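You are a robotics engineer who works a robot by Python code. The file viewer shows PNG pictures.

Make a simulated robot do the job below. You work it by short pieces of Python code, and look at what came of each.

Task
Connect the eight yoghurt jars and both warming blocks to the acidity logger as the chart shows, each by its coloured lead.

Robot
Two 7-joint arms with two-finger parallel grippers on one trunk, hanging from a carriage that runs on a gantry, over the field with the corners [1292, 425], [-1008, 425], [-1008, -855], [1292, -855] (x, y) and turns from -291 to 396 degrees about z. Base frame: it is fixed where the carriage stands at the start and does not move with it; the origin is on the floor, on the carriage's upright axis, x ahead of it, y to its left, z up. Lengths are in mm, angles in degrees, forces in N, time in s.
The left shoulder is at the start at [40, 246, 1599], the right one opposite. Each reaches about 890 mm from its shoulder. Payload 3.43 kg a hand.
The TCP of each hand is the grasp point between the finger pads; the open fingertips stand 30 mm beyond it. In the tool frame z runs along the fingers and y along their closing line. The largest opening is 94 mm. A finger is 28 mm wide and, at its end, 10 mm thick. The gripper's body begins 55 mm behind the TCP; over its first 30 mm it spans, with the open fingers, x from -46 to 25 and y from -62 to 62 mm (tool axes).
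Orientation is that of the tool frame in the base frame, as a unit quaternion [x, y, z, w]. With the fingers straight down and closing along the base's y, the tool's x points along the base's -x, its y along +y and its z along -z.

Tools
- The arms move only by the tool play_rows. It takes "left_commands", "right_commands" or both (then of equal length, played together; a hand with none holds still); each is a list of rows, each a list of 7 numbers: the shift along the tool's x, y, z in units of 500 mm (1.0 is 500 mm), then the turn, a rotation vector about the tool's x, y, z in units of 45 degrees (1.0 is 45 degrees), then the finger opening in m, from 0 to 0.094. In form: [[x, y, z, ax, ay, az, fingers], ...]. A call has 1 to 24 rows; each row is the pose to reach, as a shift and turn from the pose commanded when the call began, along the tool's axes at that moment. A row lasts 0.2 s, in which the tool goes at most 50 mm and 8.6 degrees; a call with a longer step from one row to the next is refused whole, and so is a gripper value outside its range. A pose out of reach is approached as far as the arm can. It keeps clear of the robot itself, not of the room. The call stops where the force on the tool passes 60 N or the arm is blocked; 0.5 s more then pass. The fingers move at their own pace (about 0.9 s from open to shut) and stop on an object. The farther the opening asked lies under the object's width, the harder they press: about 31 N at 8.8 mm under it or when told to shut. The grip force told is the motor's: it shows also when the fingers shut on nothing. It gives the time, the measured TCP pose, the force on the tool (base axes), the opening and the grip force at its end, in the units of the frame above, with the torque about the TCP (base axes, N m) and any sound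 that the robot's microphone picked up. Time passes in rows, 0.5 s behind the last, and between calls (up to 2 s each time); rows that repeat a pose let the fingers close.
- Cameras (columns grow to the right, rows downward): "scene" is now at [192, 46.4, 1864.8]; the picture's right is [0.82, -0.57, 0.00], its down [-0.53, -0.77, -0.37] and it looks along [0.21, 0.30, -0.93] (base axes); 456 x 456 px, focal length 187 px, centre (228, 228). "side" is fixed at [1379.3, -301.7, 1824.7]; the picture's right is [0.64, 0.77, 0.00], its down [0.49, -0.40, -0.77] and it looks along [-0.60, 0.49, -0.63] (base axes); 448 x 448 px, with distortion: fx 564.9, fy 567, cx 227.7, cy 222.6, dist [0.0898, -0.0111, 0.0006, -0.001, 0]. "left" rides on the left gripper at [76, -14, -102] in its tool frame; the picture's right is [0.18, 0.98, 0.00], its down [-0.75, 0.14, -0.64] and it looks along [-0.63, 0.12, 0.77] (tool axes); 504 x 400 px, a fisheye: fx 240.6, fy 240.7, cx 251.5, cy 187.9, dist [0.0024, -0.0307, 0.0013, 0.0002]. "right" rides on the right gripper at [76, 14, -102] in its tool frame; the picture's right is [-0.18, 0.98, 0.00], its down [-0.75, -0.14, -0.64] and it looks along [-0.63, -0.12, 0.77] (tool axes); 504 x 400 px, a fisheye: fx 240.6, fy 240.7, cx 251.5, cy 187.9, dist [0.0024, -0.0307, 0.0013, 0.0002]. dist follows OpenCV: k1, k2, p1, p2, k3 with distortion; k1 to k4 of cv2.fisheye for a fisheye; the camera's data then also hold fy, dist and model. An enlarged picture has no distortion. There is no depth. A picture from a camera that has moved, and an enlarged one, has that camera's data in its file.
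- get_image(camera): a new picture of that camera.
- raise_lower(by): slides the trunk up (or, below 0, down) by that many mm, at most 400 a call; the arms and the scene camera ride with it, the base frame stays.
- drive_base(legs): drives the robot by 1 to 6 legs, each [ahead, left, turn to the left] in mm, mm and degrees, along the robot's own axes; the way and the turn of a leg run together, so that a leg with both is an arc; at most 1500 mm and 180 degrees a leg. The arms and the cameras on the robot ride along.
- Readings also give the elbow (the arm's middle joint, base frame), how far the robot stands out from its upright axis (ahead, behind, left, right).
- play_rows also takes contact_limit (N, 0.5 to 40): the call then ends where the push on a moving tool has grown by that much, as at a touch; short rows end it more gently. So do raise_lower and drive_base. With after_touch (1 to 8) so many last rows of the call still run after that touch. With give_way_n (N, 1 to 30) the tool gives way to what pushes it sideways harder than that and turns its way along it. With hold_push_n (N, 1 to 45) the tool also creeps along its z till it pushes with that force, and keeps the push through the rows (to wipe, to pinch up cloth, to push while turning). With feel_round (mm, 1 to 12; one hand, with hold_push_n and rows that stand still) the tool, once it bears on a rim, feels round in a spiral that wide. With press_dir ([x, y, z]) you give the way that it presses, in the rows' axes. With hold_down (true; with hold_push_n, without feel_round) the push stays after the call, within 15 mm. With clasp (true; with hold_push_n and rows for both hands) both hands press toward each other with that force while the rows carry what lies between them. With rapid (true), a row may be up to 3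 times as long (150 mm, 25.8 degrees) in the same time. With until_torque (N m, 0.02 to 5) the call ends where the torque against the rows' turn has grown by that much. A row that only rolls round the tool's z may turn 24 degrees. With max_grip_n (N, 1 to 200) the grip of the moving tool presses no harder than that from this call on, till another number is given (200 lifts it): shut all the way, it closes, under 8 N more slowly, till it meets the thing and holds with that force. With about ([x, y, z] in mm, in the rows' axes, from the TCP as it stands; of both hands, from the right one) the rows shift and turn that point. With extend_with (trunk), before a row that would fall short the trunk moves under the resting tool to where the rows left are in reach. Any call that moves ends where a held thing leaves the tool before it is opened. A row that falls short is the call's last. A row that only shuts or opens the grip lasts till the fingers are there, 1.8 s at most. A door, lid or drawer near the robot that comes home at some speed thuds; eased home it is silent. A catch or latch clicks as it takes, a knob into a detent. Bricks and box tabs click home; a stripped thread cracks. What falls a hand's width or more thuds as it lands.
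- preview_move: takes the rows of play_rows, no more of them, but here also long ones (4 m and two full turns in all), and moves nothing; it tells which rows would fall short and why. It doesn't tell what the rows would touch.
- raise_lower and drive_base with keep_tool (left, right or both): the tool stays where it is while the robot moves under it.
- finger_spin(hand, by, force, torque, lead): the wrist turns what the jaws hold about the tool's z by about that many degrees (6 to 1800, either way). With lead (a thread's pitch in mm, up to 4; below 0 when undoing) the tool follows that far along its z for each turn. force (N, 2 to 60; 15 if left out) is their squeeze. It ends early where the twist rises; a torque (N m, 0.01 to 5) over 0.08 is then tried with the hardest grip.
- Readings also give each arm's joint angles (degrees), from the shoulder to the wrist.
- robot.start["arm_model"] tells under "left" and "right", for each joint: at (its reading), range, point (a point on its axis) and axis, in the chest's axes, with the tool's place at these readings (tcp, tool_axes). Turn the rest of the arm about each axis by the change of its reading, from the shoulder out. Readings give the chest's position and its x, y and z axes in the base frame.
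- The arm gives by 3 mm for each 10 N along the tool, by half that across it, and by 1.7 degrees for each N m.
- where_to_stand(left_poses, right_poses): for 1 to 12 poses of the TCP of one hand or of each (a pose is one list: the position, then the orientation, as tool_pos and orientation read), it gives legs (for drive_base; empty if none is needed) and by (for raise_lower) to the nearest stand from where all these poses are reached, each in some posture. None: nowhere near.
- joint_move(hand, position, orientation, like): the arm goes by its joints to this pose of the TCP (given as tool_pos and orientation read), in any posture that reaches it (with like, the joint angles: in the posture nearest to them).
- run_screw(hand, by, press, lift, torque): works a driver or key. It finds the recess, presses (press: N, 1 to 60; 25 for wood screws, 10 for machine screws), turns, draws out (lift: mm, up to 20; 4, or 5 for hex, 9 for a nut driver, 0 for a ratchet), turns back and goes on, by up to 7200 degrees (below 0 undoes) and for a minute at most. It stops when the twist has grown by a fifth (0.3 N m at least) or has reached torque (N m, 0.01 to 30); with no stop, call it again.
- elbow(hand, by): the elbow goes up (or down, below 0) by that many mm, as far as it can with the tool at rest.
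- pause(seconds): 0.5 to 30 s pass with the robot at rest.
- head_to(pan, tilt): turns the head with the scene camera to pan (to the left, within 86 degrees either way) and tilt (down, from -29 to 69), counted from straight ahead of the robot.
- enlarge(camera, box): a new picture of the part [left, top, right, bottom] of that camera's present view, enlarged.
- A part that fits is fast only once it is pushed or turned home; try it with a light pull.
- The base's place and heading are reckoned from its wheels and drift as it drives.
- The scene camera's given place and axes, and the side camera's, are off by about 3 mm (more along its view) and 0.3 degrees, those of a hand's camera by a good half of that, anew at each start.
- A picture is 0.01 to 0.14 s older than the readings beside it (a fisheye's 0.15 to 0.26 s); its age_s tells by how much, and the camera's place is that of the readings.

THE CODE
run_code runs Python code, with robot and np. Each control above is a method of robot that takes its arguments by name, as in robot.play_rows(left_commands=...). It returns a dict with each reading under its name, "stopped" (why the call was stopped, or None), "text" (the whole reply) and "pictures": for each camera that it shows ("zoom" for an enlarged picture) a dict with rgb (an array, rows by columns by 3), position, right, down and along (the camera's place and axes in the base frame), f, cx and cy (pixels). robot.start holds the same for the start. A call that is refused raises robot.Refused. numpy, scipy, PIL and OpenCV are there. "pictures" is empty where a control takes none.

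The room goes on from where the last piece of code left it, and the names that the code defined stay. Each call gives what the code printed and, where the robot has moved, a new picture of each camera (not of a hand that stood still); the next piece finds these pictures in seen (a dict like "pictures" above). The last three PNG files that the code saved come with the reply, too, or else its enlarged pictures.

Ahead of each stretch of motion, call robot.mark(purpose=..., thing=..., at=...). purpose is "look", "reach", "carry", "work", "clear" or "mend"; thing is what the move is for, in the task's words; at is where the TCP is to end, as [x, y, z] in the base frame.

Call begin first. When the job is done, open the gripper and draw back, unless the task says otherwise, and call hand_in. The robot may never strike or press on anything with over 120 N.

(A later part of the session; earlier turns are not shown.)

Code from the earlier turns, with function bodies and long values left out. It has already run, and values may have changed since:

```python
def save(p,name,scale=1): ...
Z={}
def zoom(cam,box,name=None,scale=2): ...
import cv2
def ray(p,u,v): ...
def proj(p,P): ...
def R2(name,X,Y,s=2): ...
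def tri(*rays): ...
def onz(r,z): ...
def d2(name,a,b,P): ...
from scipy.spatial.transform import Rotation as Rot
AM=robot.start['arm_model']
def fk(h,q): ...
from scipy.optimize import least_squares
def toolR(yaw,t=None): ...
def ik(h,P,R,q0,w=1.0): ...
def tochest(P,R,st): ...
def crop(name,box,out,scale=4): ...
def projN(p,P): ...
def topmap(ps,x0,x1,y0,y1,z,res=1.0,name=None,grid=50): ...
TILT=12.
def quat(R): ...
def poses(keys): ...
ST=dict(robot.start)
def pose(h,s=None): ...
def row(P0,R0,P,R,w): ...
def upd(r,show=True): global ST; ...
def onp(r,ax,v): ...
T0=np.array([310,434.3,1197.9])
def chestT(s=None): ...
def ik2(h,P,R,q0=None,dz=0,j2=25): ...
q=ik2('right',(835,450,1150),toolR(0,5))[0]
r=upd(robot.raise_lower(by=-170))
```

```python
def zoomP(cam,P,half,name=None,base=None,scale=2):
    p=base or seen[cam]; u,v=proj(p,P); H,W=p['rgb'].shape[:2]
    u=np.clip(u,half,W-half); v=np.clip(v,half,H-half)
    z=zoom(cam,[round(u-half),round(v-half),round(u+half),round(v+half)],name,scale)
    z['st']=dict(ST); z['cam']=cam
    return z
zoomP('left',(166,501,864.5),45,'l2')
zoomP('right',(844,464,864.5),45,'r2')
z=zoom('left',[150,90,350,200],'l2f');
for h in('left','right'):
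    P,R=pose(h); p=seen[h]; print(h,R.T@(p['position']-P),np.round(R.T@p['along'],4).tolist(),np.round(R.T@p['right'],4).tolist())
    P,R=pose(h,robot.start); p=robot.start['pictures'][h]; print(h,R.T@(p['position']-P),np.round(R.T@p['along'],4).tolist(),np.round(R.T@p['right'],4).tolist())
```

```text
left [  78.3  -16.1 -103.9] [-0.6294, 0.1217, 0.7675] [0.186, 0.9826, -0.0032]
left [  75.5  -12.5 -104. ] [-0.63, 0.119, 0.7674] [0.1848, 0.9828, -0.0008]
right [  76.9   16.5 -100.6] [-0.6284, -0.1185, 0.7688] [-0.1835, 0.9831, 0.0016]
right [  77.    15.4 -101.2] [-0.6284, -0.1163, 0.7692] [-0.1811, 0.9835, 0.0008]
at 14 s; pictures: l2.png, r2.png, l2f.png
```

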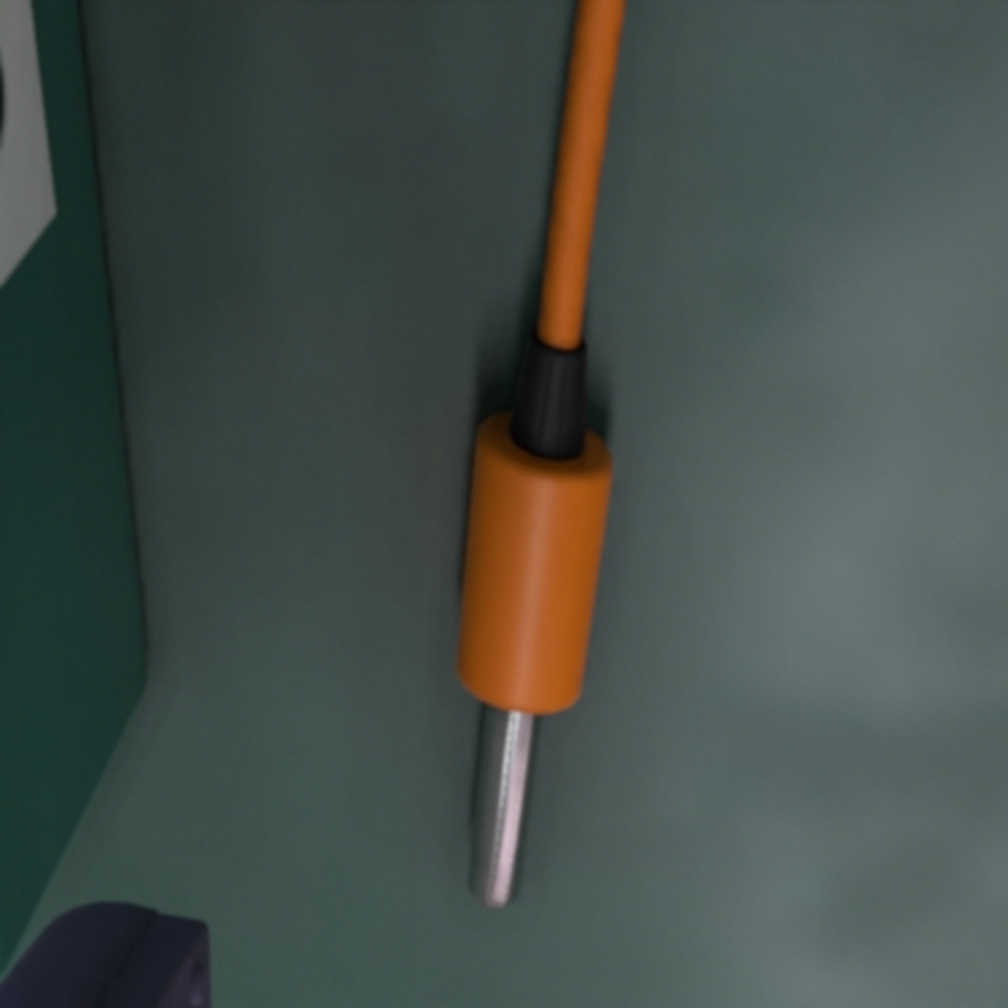

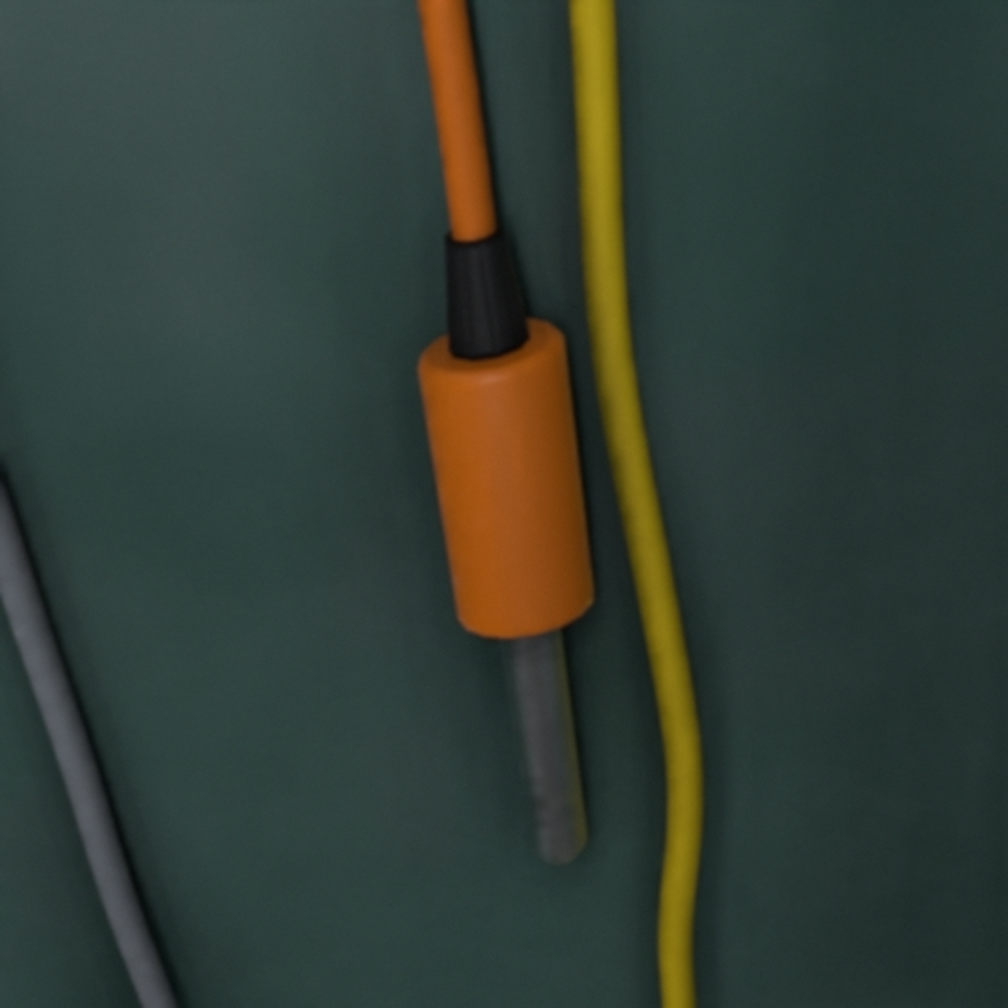

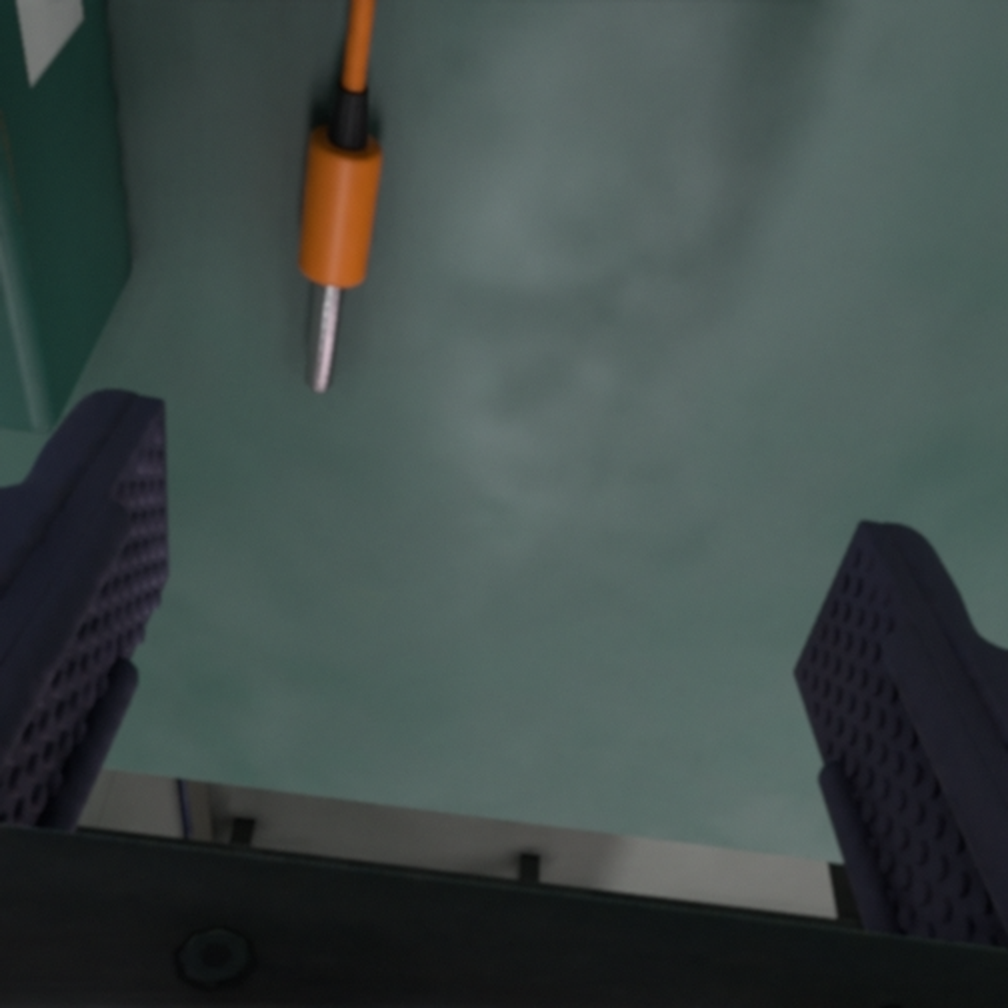

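```python
zoom('right',[155,90,355,200],'r2f')
np.set_printoptions(precision=2,suppress=True,linewidth=160)
def nomcam(h):
    s=-1 if h=='left' else 1
    C=np.array([76,14*s,-102.]); al=np.array([-0.6292,-0.1185*s,0.7682]); al/=np.linalg.norm(al)
    ri=np.cross([0,0,-1.],al); ri/=np.linalg.norm(ri); dn=np.cross(al,ri)
    return C,np.column_stack([ri,dn,al])
CAM={h:nomcam(h) for h in('left','right')}
print(CAM)
def intool(p,h):
    C,Rc=CAM[h]; q=dict(p); q.update(position=C,right=Rc[:,0],down=Rc[:,1],along=Rc[:,2]); return q
def inbase(p,h,P,R):
    C,Rc=CAM[h]; Rw=R@Rc; q=dict(p); q.update(position=np.array(P)+R@C,right=Rw[:,0],down=Rw[:,1],along=Rw[:,2]); return q
def rs(p,X,Y,s=2): return ray(p,(X+.5)/s-.5,(Y+.5)/s-.5)
p=intool(Z['l2f'],'left')
for q in [(163,402),(167,575),(860,522),(795,672)]: print(onz(rs(p,*q),30))
save(Z['r2f'],'r2f.png',2)
```

```text
{'left': (array([  76.,  -14., -102.]), array([[ 0.19, -0.75, -0.63],
       [ 0.98,  0.14,  0.12],
       [ 0.  , -0.64,  0.77]])), 'right': (array([  76.,   14., -102.]), array([[-0.19, -0.75, -0.63],
       [ 0.98, -0.14, -0.12],
       [ 0.  , -0.64,  0.77]]))}
[ 12.29 -47.8   30.  ]
[-14.14 -47.78  30.  ]
[12.48 47.07 30.  ]
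[-14.05  47.36  30.  ]
at 14 s; pictures: r2f.png
```

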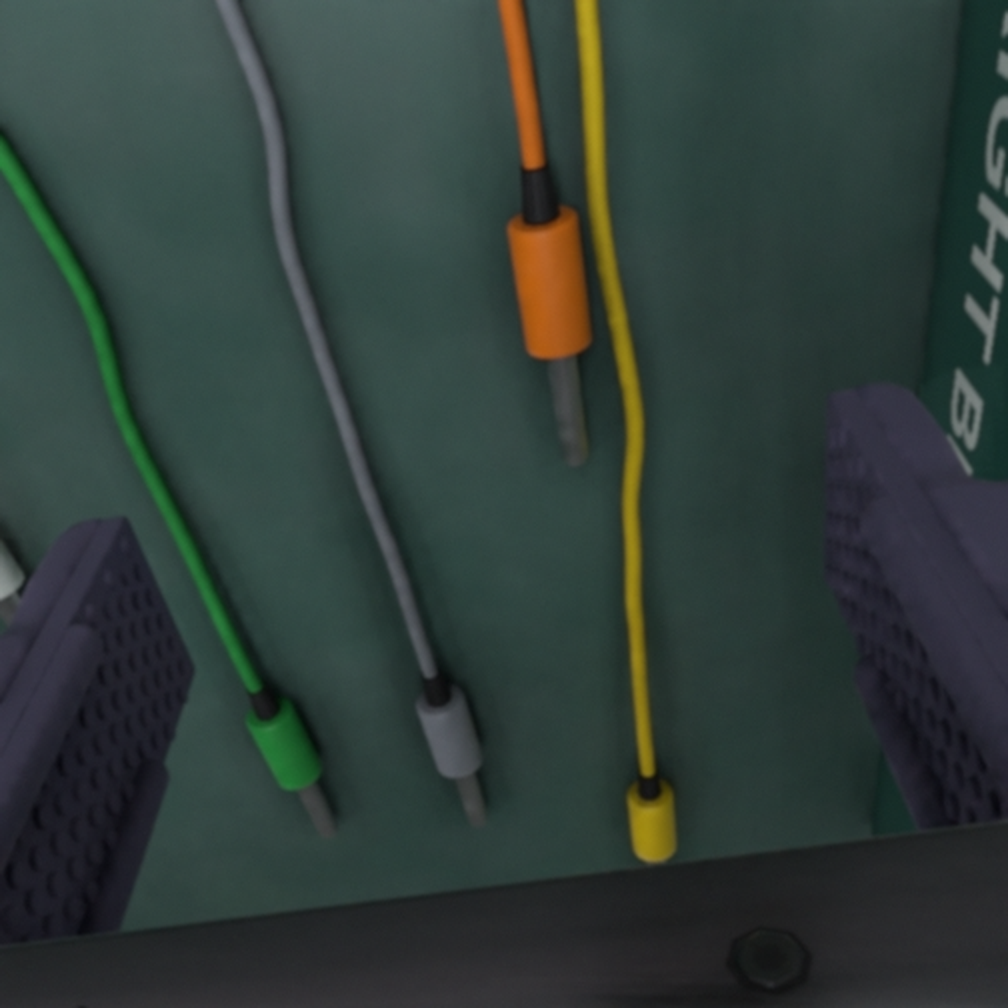

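```python
p=intool(Z['r2f'],'right')
for q in [(126,518),(194,668),(830,396),(826,570)]: print(onz(rs(p,*q),30))
def measpose(h,s=None):
    # fuse tool reading and forward kinematics
    s=s or ST
    P,R=pose(h,s); return P,R
CMD={'left':[np.array([175,465,980.]),toolR(180),94.],'right':[np.array([835,450,980.]),toolR(0,5),94.]}
for h in CMD:
    c,Rc=np.array([597.0,69.5,1430.]),Rot.from_euler('z',90,degrees=True).as_matrix()
    p,r,_,_=fk(h,ST[h+'_joint angles']); print(h,'fk',Rc@p+c,'read',pose(h)[0],'cam',seen[h]['position']-CMD[h][1]@CAM[h][0])
HUE={'orange':(5,19),'yellow':(20,35),'red':(172,186),'green':(55,75),'blue':(102,120),'purple':(125,145),'pink':(155,175)}
def cylpts(c,d,r,a,b,n=48):
    d=d/np.linalg.norm(d); u=np.cross(d,[0.1,0.2,1.]); u/=np.linalg.norm(u); v=np.cross(d,u); t=np.linspace(0,2*np.pi,n,endpoint=False)
    ring=r*(np.outer(np.cos(t),u)+np.outer(np.sin(t),v))
    return np.vstack([c+a*d+ring,c+b*d+ring])
def hull(p,pts):
    u,v=projN(p,pts); return cv2.convexHull(np.stack([u,v],-1).astype(np.float32))[:,0]
def drawplug(p,c,d,name,rb=6.5,L=26,rp=2.75,Lp=30,s=2,extra=()):
    im=cv2.resize(p['rgb'],None,fx=s,fy=s,interpolation=cv2.INTER_CUBIC)
    for r,a,b in [(rb,-L/2,L/2),(rp,L/2,L/2+Lp)]:
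        H=(hull(p,cylpts(c,d,r,a,b))+.5)*s-.5; cv2.polylines(im,[np.round(H*16).astype(np.int32)],True,(0,255,255),1,cv2.LINE_AA,4)
    for P in extra:
        q=(proj(p,P)+.5)*s-.5; cv2.drawMarker(im,(int(round(q[0])),int(round(q[1]))),(255,0,255),0,14,1)
    if name: save(im,name)
    return im
pl=inbase(Z['l2'],'left',*CMD['left'][:2]); pr=inbase(Z['r2'],'right',*CMD['right'][:2])
for p,a,b,c in [(pl,(546,444),(520,682),(494,893)),(pr,(491,349),(524,606),(562,846))]:
    print([onz(rs(p,*q),864.5) for q in(a,b,c)])
print('dia',np.linalg.norm(onz(rs(pl,468,555),864.5)-onz(rs(pl,599,570),864.5)),np.linalg.norm(onz(rs(pr,437,490),864.5)-onz(rs(pr,579,470),864.5)))
print('yellow',[onz(rs(pr,*q),860) for q in [(606,320),(630,470),(662,620)]])
```

```text
[ 13.5  -48.27  30.  ]
[-12.9  -48.23  30.  ]
[13.34 47.28 30.  ]
[-13.01  47.19  30.  ]
left fk [173.05 464.77 979.82] read [173.4 465.2 981. ] cam [176.15 466.9  982.23]
right fk [833.25 451.25 979.32] read [834.9 450.  981.2] cam [834.2  451.9  979.91]
[array([179.41, 500.34, 864.5 ]), array([154.51, 501.59, 864.5 ]), array([127.8 , 503.27, 864.5 ])]
[array([826.49, 464.46, 864.5 ]), array([851.05, 464.1 , 864.5 ]), array([878.19, 464.45, 864.5 ])]
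dia 13.212581626313389 13.415919004548284
yellow [array([827.6 , 475.19, 860.  ]), array([841.68, 475.94, 860.  ]), array([857.32, 477.55, 860.  ])]
at 14 s; pictures: none, as the robot has not moved
```

```python
CAM['left']=(CAM['left'][0]+[0.85,0.29,0],CAM['left'][1]); CAM['right']=(CAM['right'][0]+[-0.23,0.5,0],CAM['right'][1])
from scipy.spatial.transform import Slerp
from scipy.interpolate import PchipInterpolator
UP=np.array([0,0,1.]); ZT=858.0; RB=6.6
def fdir(yaw): a=np.radians(yaw); return np.array([np.cos(a),np.sin(a),0])
def angles(R):
    y=R[:,1]; f=np.cross(y,UP); f/=np.linalg.norm(f)   # horizontal pin direction
    return np.degrees(np.arctan2(f[1],f[0]))%360, np.degrees(np.arctan2(R[:,2]@f,-R[2,2]))
def graspP(c,yaw,t=None,back=4.5,gap=1.0,zt=None):
    t=TILT if t is None else t; R=toolR(yaw,t); zt=ZT if zt is None else zt
    tip=np.array([c[0],c[1],zt+gap+14*np.sin(np.radians(t))])-back*fdir(yaw)
    return tip-30*R[:,2]
def sample(h,wps,n,ease=True):
    # wps: list of (u,P,R,w), u in (0,1]; smooth path from the commanded pose
    P0,R0,w0=CMD[h]; us=[0]+[w[0] for w in wps]
    Ps=np.array([P0]+[np.array(w[1],float) for w in wps]); rv=np.array([np.zeros(3)]+[Rot.from_matrix(w[2]@R0.T).as_rotvec() for w in wps])
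    fP=PchipInterpolator(us,Ps); fR=PchipInterpolator(us,rv); out=[]
    for i in range(1,n+1):
        s=i/n
        if ease: s=0.5*s+0.5*(3*s*s-2*s**3)
        k=min(np.searchsorted(us[1:],s-1e-9),len(wps)-1)
        out.append((fP(s),Rot.from_rotvec(fR(s)).as_matrix()@R0,wps[k][3]))
    return out
def steps(h,seq):
    P,R=CMD[h][:2]; dm=am=0
    for p,r,w in seq:
        dm=max(dm,np.linalg.norm(p-P)); am=max(am,np.degrees(Rot.from_matrix(R.T@r).magnitude())); P,R=p,r
    return dm,am
def plan(vmax=44,amax=8.0,nmin=2,ease=True,**W):
    n=nmin
    while True:
        S={h:sample(h,w,n,ease) for h,w in W.items()}
        if all(steps(h,s)[0]<=vmax and steps(h,s)[1]<=amax for h,s in S.items()): return S
        n+=1
def preview(S):
    n=len(next(iter(S.values()))); idx=sorted(set(np.linspace(0,n-1,min(n,24)).round().astype(int)))
    return robot.preview_move(**{h+'_commands':[row(CMD[h][0],CMD[h][1],*s[i]) for i in idx] for h,s in S.items()})['text']
def brief(hs=('left','right')):
    for h in hs:
        P,R=pose(h)
        print(f"{h}: cmd {CMD[h][0]} read-cmd {P-CMD[h][0]} rot {np.degrees(Rot.from_matrix(R@CMD[h][1].T).as_rotvec())} F {ST[h+'_force']} T {ST[h+'_wrist_torque']} w {ST[h+'_width']} g {ST[h+'_grasp_force']} q {np.round(ST[h+'_joint angles']).astype(int).tolist()}")
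STD=set(robot.start.keys())
def play(S,quiet=False,**kw):
    n=len(next(iter(S.values()))); k=-(-n//24); cuts=np.linspace(0,n,k+1).round().astype(int)
    for a,b in zip(cuts[:-1],cuts[1:]):
        r=upd(robot.play_rows(**{h+'_commands':[row(CMD[h][0],CMD[h][1],*x) for x in s[a:b]] for h,s in S.items()},**kw),False)
        extra=[l for l in r['text'].split('\n') if l.split(':')[0] not in STD]
        if extra or r['stopped']: print('  >>',r['stopped'],'|',' | '.join(extra))
        for h,s in S.items():
            P,R=pose(h)
            if r['stopped'] or np.linalg.norm(P-s[b-1][0])>8: CMD[h]=[P,s[b-1][1] if Rot.from_matrix(R.T@s[b-1][1]).magnitude()<0.02 else R,s[b-1][2]]; print('  cmd reset',h)
            else: CMD[h]=[np.array(s[b-1][0],float),s[b-1][1],s[b-1][2]]
        if r['stopped']: break
    if not quiet: brief(S.keys())
    return r
def now(h):
    p=robot.get_image(camera=h)['pictures'][h]; return inbase(p,h,*CMD[h][:2])
def hz(h,P,half,name=None):
    p=inbase(robot.start['pictures'][h],h,*CMD[h][:2]); u,v=proj(p,P)
    u=np.clip(u,half,504-half); v=np.clip(v,half,400-half)
    z=zoom(h,[round(u-half),round(v-half),round(u+half),round(v+half)],name)
    q=inbase(z,h,*CMD[h][:2]); q['h']=h; q['pose']=(CMD[h][0].copy(),CMD[h][1].copy()); q['rawpos']=z['position']
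    if name: Z[name]=q
    return q
print(angles(toolR(180)),angles(toolR(0,5)))
a=hz('right',(790,465,860),80)
topmap([now('right'),a],720,900,400,520,860,0.2,'map_r.png',10)
print(seen.keys())
```

```text
(np.float64(180.0), np.float64(12.0)) (np.float64(0.0), np.float64(5.0))
dict_keys(['scene', 'right', 'left', 'side'])
at 14 s; pictures: map_r.png
```

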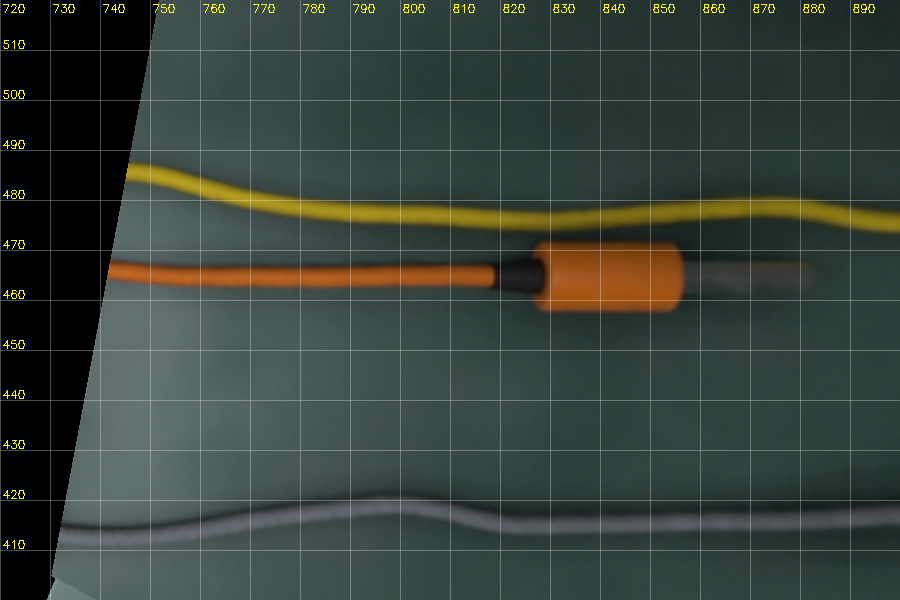

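```python
cL=np.array([167.8,500.7,864.6]); yL=177.0
cR=np.array([839.0,464.8,864.6]); yR=0.
RL=toolR(yL); RR=Rot.from_euler('x',5,degrees=True).as_matrix()@toolR(0,0)
PL=graspP(cL,yL); PR=cR-4.5*fdir(0)+(3.5-30)*RR[:,2]
print(PL,PR)
S=plan(nmin=9,left=[(0.55,[PL[0],485,955],RL,28),(1,PL+16*UP,RL,28)],right=[(1,PR+16*UP,RR,24)])
print(len(S['left']),preview(S))
robot.mark(purpose='reach',thing='orange lead',at=PL.tolist())
play(S)
a=hz('left',cL+10*fdir(yL),60); b=hz('right',cR+10*fdir(yR),60)
drawplug(a,cL,fdir(yL),'l3.png',L=25,rb=6.6); drawplug(b,cR,fdir(yR),'r3.png',L=25,rb=6.6)
Z['l3']=a;Z['r3']=b
```

```text
[178.52 500.14 891.26] [834.5  462.49 891.  ]
9 every row is in reach
  >> None | left joints allow a turn about the tool's z of: [320.0, -160.0] | right joints allow a turn about the tool's z of: [140.0, -320.0]
left: cmd [178.52 500.14 907.26] read-cmd [ 1.08 -0.64 -1.06] rot [-0.17 -0.05  0.25] F [0.1, 0.1, 0.7] T [-0.01, -0.02, 0.0] w 27.9 g 0.1 q [1, 13, 2, 90, 28, -92, 56]
right: cmd [834.5  462.49 907.  ] read-cmd [ 0.3   0.91 -0.7 ] rot [0.04 0.11 0.  ] F [0.5, 0.4, -0.2] T [-0.03, 0.01, -0.02] w 23.5 g 0.0 q [-7, 3, -10, 104, 34, -91, 66]
at 16 s; pictures: scene, right, left, side, l3.png, r3.png
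```

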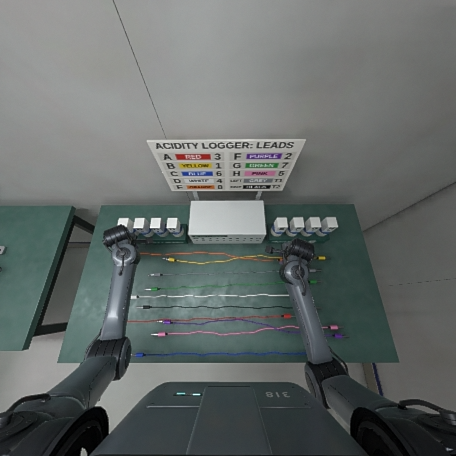

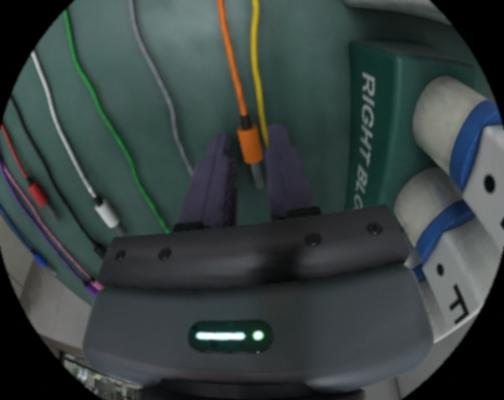

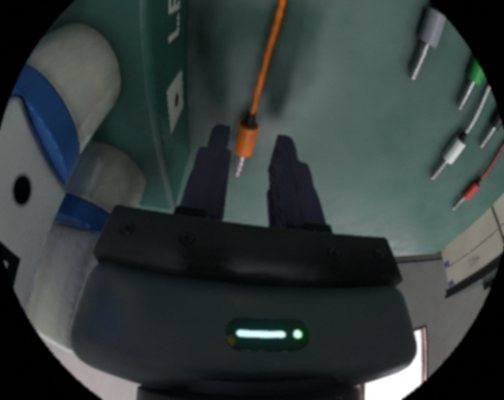

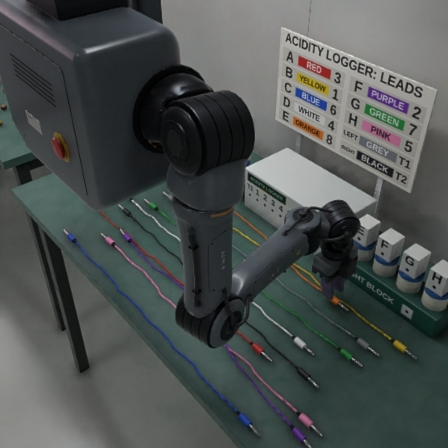

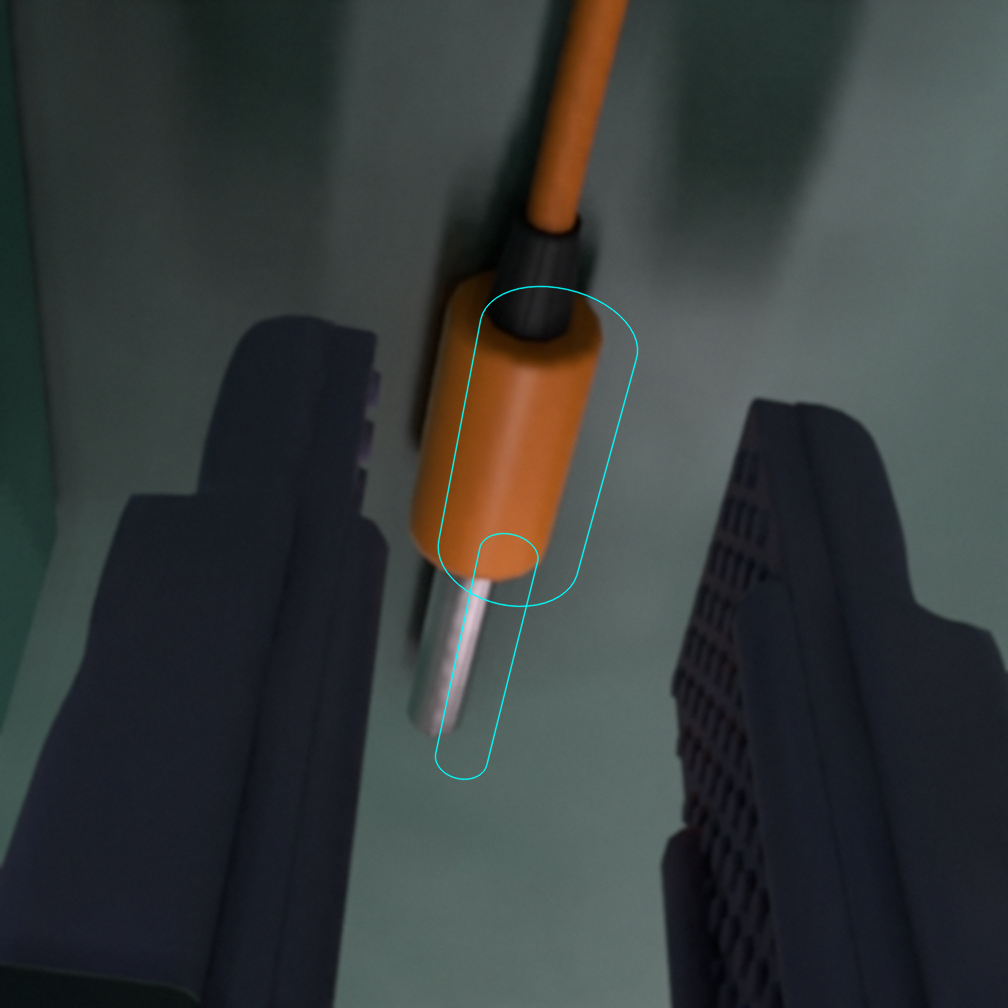

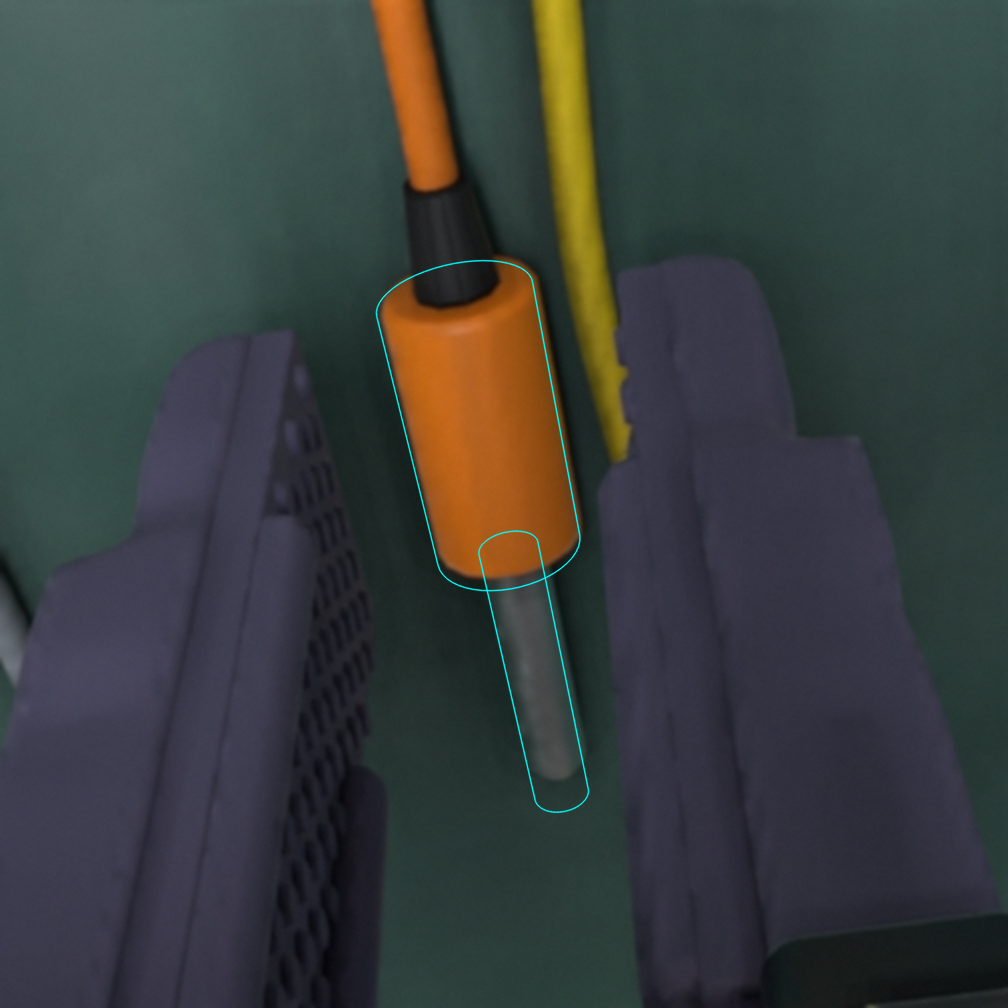

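```python
from scipy.ndimage import map_coordinates, gaussian_filter
PD=dict(rb=6.6,L=24.5,rp=2.75,Lp=29.,r1=3.7,r2=2.5,Lb=10.)
def rings(c,d,prof,n=40):
    d=d/np.linalg.norm(d); u=np.cross(d,[0.13,0.21,1.]) if abs(d[2])<.8 else np.cross(d,[1,0,0.]); u/=np.linalg.norm(u); v=np.cross(d,u); t=np.linspace(0,2*np.pi,n,endpoint=False)
    ring=np.outer(np.cos(t),u)+np.outer(np.sin(t),v)
    return np.vstack([c+a*d+r*ring for a,r in prof])
def parts(D):
    h=D['L']/2
    return {'body':[(-h,D['rb']-.5),(-h+.5,D['rb']),(h-.5,D['rb']),(h,D['rb']-.5)],
            'pin':[(h,D['rp']),(h+D['Lp']-2,D['rp']),(h+D['Lp']-.7,D['rp']-.5),(h+D['Lp'],D['rp']-1.4)],
            'boot':[(-h,D['r1']),(-h-D['Lb'],D['r2'])]}
def silh(p,c,d,D,step=3.,occ=()):
    # returns list of (part, idx0, idx1, frac) samples, their 2D places and normals
    pts={k:rings(c,d,pr) for k,pr in parts(D).items()}; uv={k:np.stack(projN(p,v),-1) for k,v in pts.items()}
    Hi={k:cv2.convexHull(v.astype(np.float32),returnPoints=False)[:,0] for k,v in uv.items()}
    H={k:uv[k][Hi[k]].astype(np.float32) for k in uv}; out=[]; off={'body':0,'pin':len(pts['body']),'boot':len(pts['body'])+len(pts['pin'])}
    for k in uv:
        I=Hi[k]; acc=0; cen=H[k].mean(0)
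        for a,b in zip(I,np.roll(I,-1)):
            A,B=uv[k][a],uv[k][b]; L=np.linalg.norm(B-A)
            if L<1e-6: continue
            nrm=np.array([B[1]-A[1],A[0]-B[0]])/L
            if nrm@(A-cen)<0: nrm=-nrm
            s=acc
            while s<L:
                q=A+(B-A)*s/L; s0=s; s+=step; tq=(float(q[0]),float(q[1]))
                if k=='body' and cv2.pointPolygonTest(H['boot'],tq,True)>-2: continue
                if k=='pin' and cv2.pointPolygonTest(H['body'],tq,True)>-3: continue
                if any(cv2.pointPolygonTest(o,tq,True)>-3 for o in occ): continue
                out.append((off[k]+a,off[k]+b,s0/L,q[0],q[1],nrm[0],nrm[1],{'body':0,'pin':1,'boot':2}[k]))
            acc=s-L
    return np.array(out)
def allpts(c,d,D): return np.vstack([rings(c,d,pr) for pr in parts(D).values()])
def labimg(p):
    if 'lab' not in p:
        l=cv2.cvtColor(p['rgb'].astype(np.float32)/255,cv2.COLOR_RGB2Lab); p['lab']=np.stack([gaussian_filter(l[...,i],0.8) for i in range(3)],-1)
    return p['lab']
def profile(p,S,ts):
    l=labimg(p); X=S[:,3,None]+S[:,5,None]*ts; Y=S[:,4,None]+S[:,6,None]*ts
    return np.stack([map_coordinates(l[...,i],[Y,X],order=1,mode='nearest') for i in range(3)],-1)
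def edgefit(p,fun,x0,rngs=(8,5,3,2.5),occ=(),prior=None):
    x=np.array(x0,float)
    for rg in rngs:
        c,d,D=fun(x); S=silh(p,c,d,D,occ=occ); ts=np.arange(-rg-1,rg+1.01,.25); pr=profile(p,S,ts)
        g=np.linalg.norm(pr[:,8:]-pr[:,:-8],axis=-1); tg=ts[4:-4]; j=(g*np.exp(-.5*(tg/rg)**2)).argmax(1); gm=g[np.arange(len(g)),j]
        tgt=S[:,3:5]+S[:,5:7]*tg[j][:,None]; w=np.clip(gm/8,0,1); a=S[:,0].astype(int); b=S[:,1].astype(int)
        def res(x):
            uv=np.stack(projN(p,allpts(*fun(x))),-1); q=uv[a]+(uv[b]-uv[a])*S[:,2,None]
            r=w*((q-tgt)*S[:,5:7]).sum(1)
            return r if prior is None else np.r_[r,prior(x)]
        s=least_squares(res,x,loss='cauchy',f_scale=max(rg/4,.7),diff_step=None,x_scale=1.); x=s.x
    return x,float(np.mean(np.abs(s.fun[:len(w)])<0.8))
def dirv(yaw,pitch=0): return fdir(yaw)*np.cos(np.radians(pitch))+UP*np.sin(np.radians(pitch))
def score(p,c,d,occ=()):
    S=silh(p,c,d,PD,step=5,occ=occ); pr=profile(p,S,np.array([-2.,2.])); return np.minimum(np.linalg.norm(pr[:,1]-pr[:,0],axis=-1),20).mean()
def coarse(p,c,yaw,rng=7,yaws=(-8,-4,0,4,8)):
    best=(-1,); l=labimg(p); g=np.arange(-rng,rng+.01,.5); DX,DY=[a.ravel() for a in np.meshgrid(g,g)]
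    u0=proj(p,c); J=np.column_stack([proj(p,c+[1,0,0])-u0,proj(p,c+[0,1,0])-u0]); sh=np.stack([DX,DY],-1)@J.T
    for dy in yaws:
        S=silh(p,c,dirv(yaw+dy),PD,step=5); v=[]
        for t in(-2.5,2.5):
            X=(S[:,3]+t*S[:,5])[None]+sh[:,0,None]; Y=(S[:,4]+t*S[:,6])[None]+sh[:,1,None]
            v.append(cv2.remap(l,X.astype(np.float32),Y.astype(np.float32),cv2.INTER_LINEAR,borderMode=cv2.BORDER_REPLICATE))
        sc=np.minimum(np.linalg.norm(v[1]-v[0],axis=-1),15).mean(1); j=sc.argmax()
        if sc[j]>best[0]: best=(sc[j],c+[DX[j],DY[j],0],yaw+dy)
    return best[1],best[2]
def overlay(p,c,d,D=None,s=2,marks=(),occ=()):
    im=cv2.resize(p['rgb'],None,fx=s,fy=s,interpolation=cv2.INTER_CUBIC)
    if c is not None:
        for q in silh(p,c,d,D or PD,step=5,occ=occ)[:,3:5]:
            q=(q+.5)*s-.5; cv2.circle(im,(int(q[0]*16),int(q[1]*16)),14,(0,255,255),-1,cv2.LINE_AA,4)
    for P in marks:
        q=(proj(p,P)+.5)*s-.5; cv2.drawMarker(im,(int(round(q[0])),int(round(q[1]))),(255,0,255),0,12,1)
    return im
ims=[]
for nm,c0,y0,h in [('l2',cL,yL,'left'),('r2',cR,yR,'right'),('l3',cL,yL,'left'),('r3',cR,yR,'right')]:
    p=Z[nm] if nm[1]=='3' else inbase(Z[nm],h,*{'left':(np.array([175,465,980.]),toolR(180)),'right':(np.array([835,450,980.]),toolR(0,5))}[h])
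    c,y=coarse(p,c0,y0)
    keys=list(PD); fun=lambda x:(np.array([x[0],x[1],864.6]),dirv(x[2]),dict(zip(keys,x[3:])))
    x,q=edgefit(p,fun,[c[0],c[1],y]+[PD[k] for k in keys]); print(nm,x,q)
    ims.append(overlay(p,*fun(x),s=1))
save(np.vstack([np.hstack(ims[:2]),np.hstack(ims[2:])]),'fit.png')
```

```text
l2 [168.12 500.8  175.96   6.5   25.04   2.34  28.24   3.62   2.68   7.73] 0.9465020576131687
r2 [838.79 464.88   0.3    6.68  25.09   2.68  28.18   3.6    2.73   8.28] 0.9625468164794008
l3 [169.75 503.78 175.71   6.46  24.59   2.61  27.24   3.58   1.57  12.16] 0.9015748031496063
r3 [838.18 465.18  -0.13   6.64  24.8    3.02  27.48   3.55   2.57   9.61] 0.9816176470588235
at 16 s; pictures: fit.png
```

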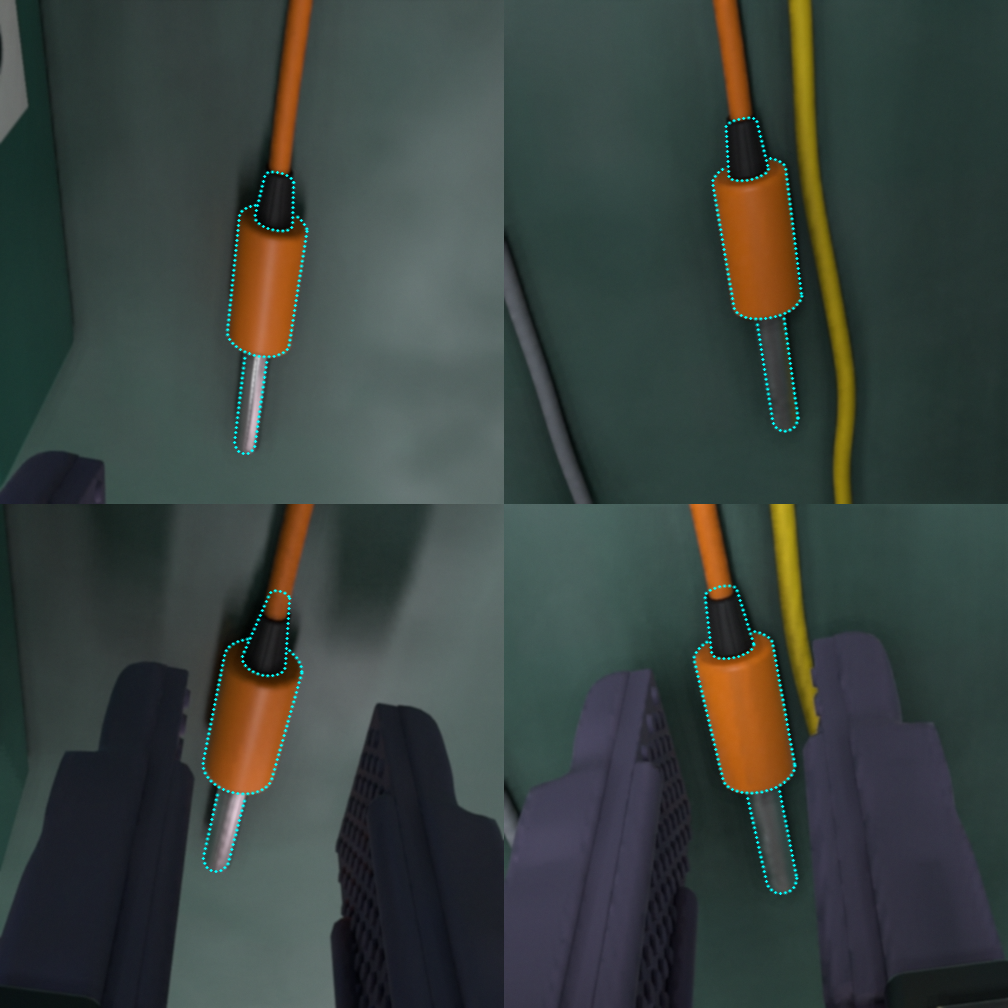

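```python
PD=dict(rb=6.6,L=25.,rp=2.85,Lp=28.,r1=3.6,r2=2.7,Lb=8.)
cL=np.array([169.75,503.8,864.6]); yL=175.8; RL=toolR(yL); PL=graspP(cL,yL)
cR=np.array([838.2,465.2,864.6]); PR=cR-4.5*fdir(0)+(3.5-30)*RR[:,2]
robot.mark(purpose='reach',thing='orange lead',at=PL.tolist())
S={'left':[(PL+dz*UP,RL,28) for dz in (12,8,5,3.5,2.5,1.5,.5,-.5,-1.5,-2.5,-3.5,-4.5,-5.5)]}
r=play(S,contact_limit=2.5); print(r['text'][:300])
robot.mark(purpose='reach',thing='orange lead',at=PR.tolist())
S={'right':[(PR+dz*UP,RR,24) for dz in (12,8,5,3.5,2.5,1.5,.5,-.5,-1.5,-2.5,-3.5)]}
r=play(S,contact_limit=2.5)
a=hz('left',cL+10*fdir(yL),60,'l4'); b=hz('right',cR+10*fdir(yR),60,'r4')
```

```text
>> None | left joints allow a turn about the tool's z of: [360.0, -190.0]
left: cmd [180.46 503.01 885.76] read-cmd [ 0.54 -0.61  1.24] rot [-0.18  0.07  0.3 ] F [0.0, -0.8, -0.4] T [-0.02, 0.01, 0.04] w 27.9 g 0.0 q [2, 11, 4, 87, 27, -88, 55]
time_s: 18.7
left_tool_pos: [181.0, 502.4, 887.0]
left_orientation: [0.994, -0.034, -0.105, -0.002]
left_force: [0.0, -0.8, -0.4]
left_wrist_torque: [-0.02, 0.01, 0.04]
left_width: 27.9
left_grasp_force: 0.0
left_joint angles: [2.0, 11.0, 3.5, 86.7, 27.3, -87.7, 55.1]
left_elbow: [285.8, 152.8, 1100
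  >> None | right joints allow a turn about the tool's z of: [150.0, -340.0]
right: cmd [833.7  462.89 887.5 ] read-cmd [ 0.4   0.11 -0.1 ] rot [0.16 0.   0.  ] F [-1.0, 0.5, 0.3] T [-0.03, 0.03, 0.0] w 23.5 g 0.1 q [-8, 0, -8, 100, 33, -88, 65]
at 21 s; pictures: scene, right, left, side, l4.png, r4.png
```

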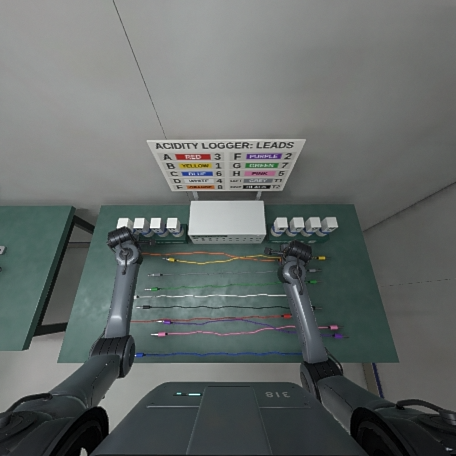

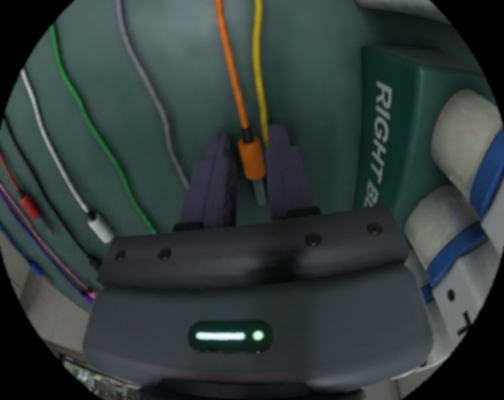

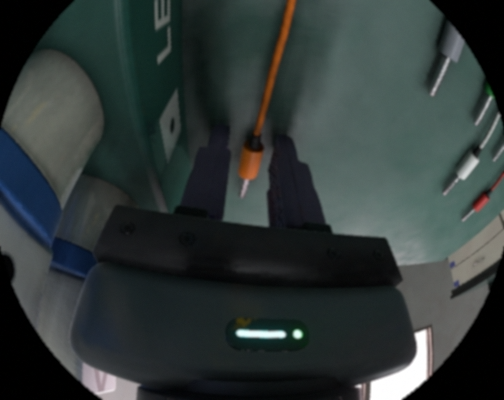

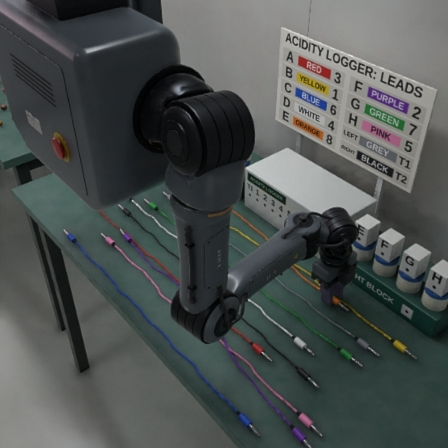

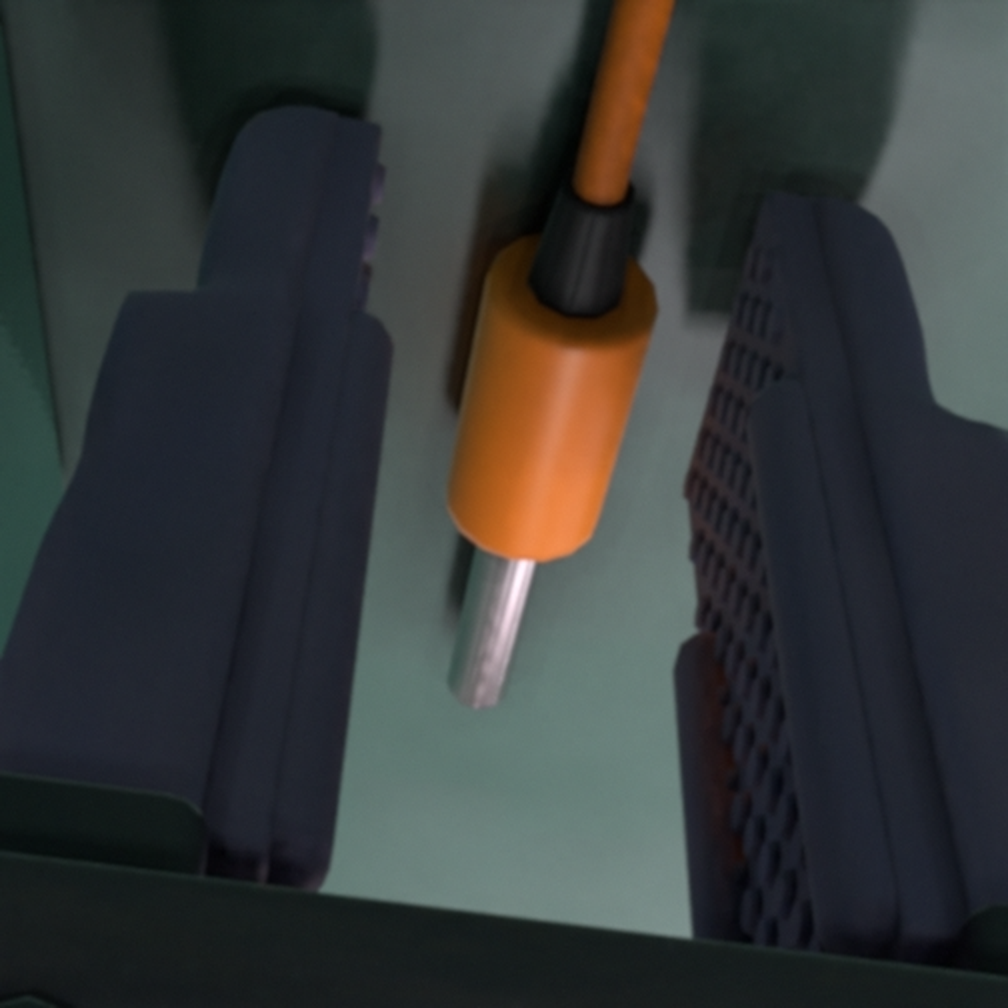

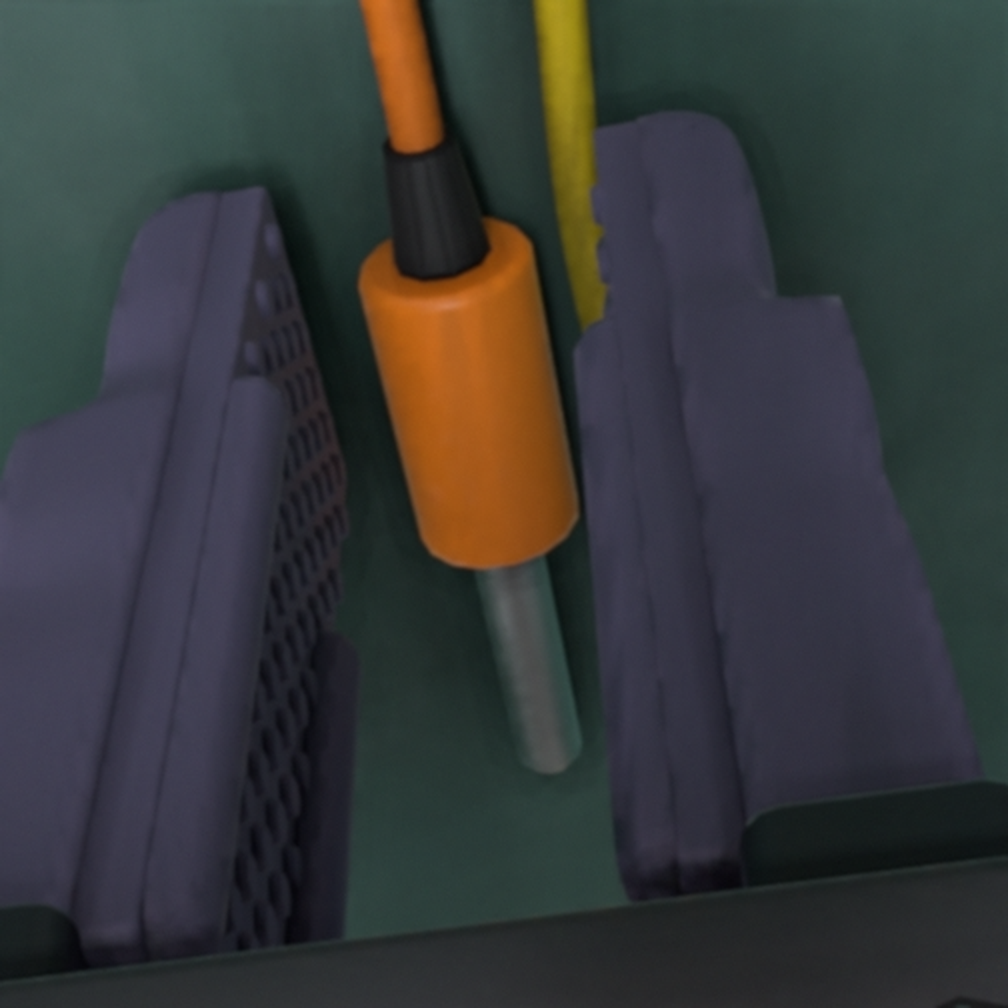

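```python
for nm,c0,y0 in [('l3',cL,yL),('l4',cL,yL),('r3',cR,0),('r4',cR,0)]:
    p=Z[nm]; c,y=coarse(p,c0,y0)
    x,q=edgefit(p,lambda x:(np.array([x[0],x[1],864.6]),dirv(x[2]),PD),[c[0],c[1],y]); print(nm,x,q)
    x,q=edgefit(p,lambda x:(x[:3],dirv(x[3]),PD),[x[0],x[1],864.6,x[2]]); print('   free z',x,q)
    Z[nm]['ray']=ray(p,*proj(p,x[:3]))
print(tri(Z['l3']['ray'],Z['l4']['ray']),tri(Z['r3']['ray'],Z['r4']['ray']))
r2=inbase(Z['r2'],'right',np.array([835,450,980.]),toolR(0,5)); l2=inbase(Z['l2'],'left',np.array([175,465,980.]),toolR(180))
print(tri(ray(r2,*proj(r2,[838.79,464.88,864.6])),Z['r3']['ray'],Z['r4']['ray']),tri(ray(l2,*proj(l2,[168.12,500.8,864.6])),Z['l3']['ray'],Z['l4']['ray']))
```

```text
l3 [169.76 503.78 175.74] 0.6586345381526104
   free z [167.26 503.66 861.63 175.74] 0.8223140495867769
l4 [172.57 502.91 175.44] 0.4790874524714829
   free z [168.42 502.54 860.21 176.04] 0.8735177865612648
r3 [838.19 465.19   0.02] 0.9323308270676691
   free z [838.45 465.19 864.12   0.04] 0.9398496240601504
r4 [836.98 465.18   0.01] 0.7835051546391752
   free z [838.19 465.13 862.58   0.05] 0.926829268292683
(array([155.85, 502.42, 847.79]), [0.7, 0.7]) (array([846.73, 464.84, 848.98]), [0.1, 0.1])
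(array([842.49, 464.96, 856.08]), [0.1, 0.3, 0.2]) (array([162.51, 502.5 , 854.75]), [0.7, 1.2, 0.5])
at 21 s; pictures: none, as the robot has not moved
```

```python
PD=dict(rb=6.95,L=26.,rp=3.0,Lp=30.,r1=3.8,r2=2.8,Lb=8.)
Z['l2b']=l2;Z['r2b']=r2
for nm,c0,y0 in [('l2b',(164.5,501.5,857),176),('l3',(163.5,503.5,857),176),('l4',(165.4,502.4,857),176),('r2b',(842,465,857),0),('r3',(842.5,465,857),0),('r4',(841.5,465,857),0)]:
    p=Z[nm]; c,y=coarse(p,np.array(c0,float),y0,rng=3)
    x,q=edgefit(p,lambda x:(x[:3],dirv(x[3]),PD),[*c,y]); print(nm,'free z',x,q)
    keys=list(PD); x,q=edgefit(p,lambda x:(np.array([x[0],x[1],857.]),dirv(x[2]),dict(zip(keys,x[3:]))),[c[0],c[1],y]+[PD[k] for k in keys],rngs=(4,3,2.5)); print('     dims',x,q)
```

```text
l2b free z [162.78 502.06 854.11 175.27] 0.7663934426229508
     dims [164.19 501.65 175.94   6.76  25.94   2.45  29.33   3.75   2.8    8.05] 0.9382716049382716
l3 free z [162.04 503.4  855.32 175.71] 0.7860082304526749
     dims [163.37 503.48 175.71   6.86  25.94   2.76  28.9    3.71   3.25   6.69] 0.9240506329113924
l4 free z [162.96 502.18 854.66 176.05] 0.8149606299212598
     dims [165.19 502.35 175.9    6.79  25.76   2.75  28.93   3.69   3.38   5.93] 0.9146341463414634
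r2b free z [842.1  464.86 856.55   0.06] 0.9253731343283582
     dims [841.97 464.89   0.28   6.92  25.98   2.8   29.16   3.73   2.82   8.56] 0.9629629629629629
r3 free z [841.92 465.05 857.67   0.02] 0.9245283018867925
     dims [842.33 465.03  -0.14   6.99  26.06   3.17  28.89   3.71   3.01   8.02] 0.9886792452830189
r4 free z [841.87 464.97 856.64   0.05] 0.9305555555555556
     dims [841.68 464.97  -0.1    6.94  25.91   3.16  28.58   3.67   3.06   7.67] 0.9859154929577465
at 21 s; pictures: none, as the robot has not moved
```

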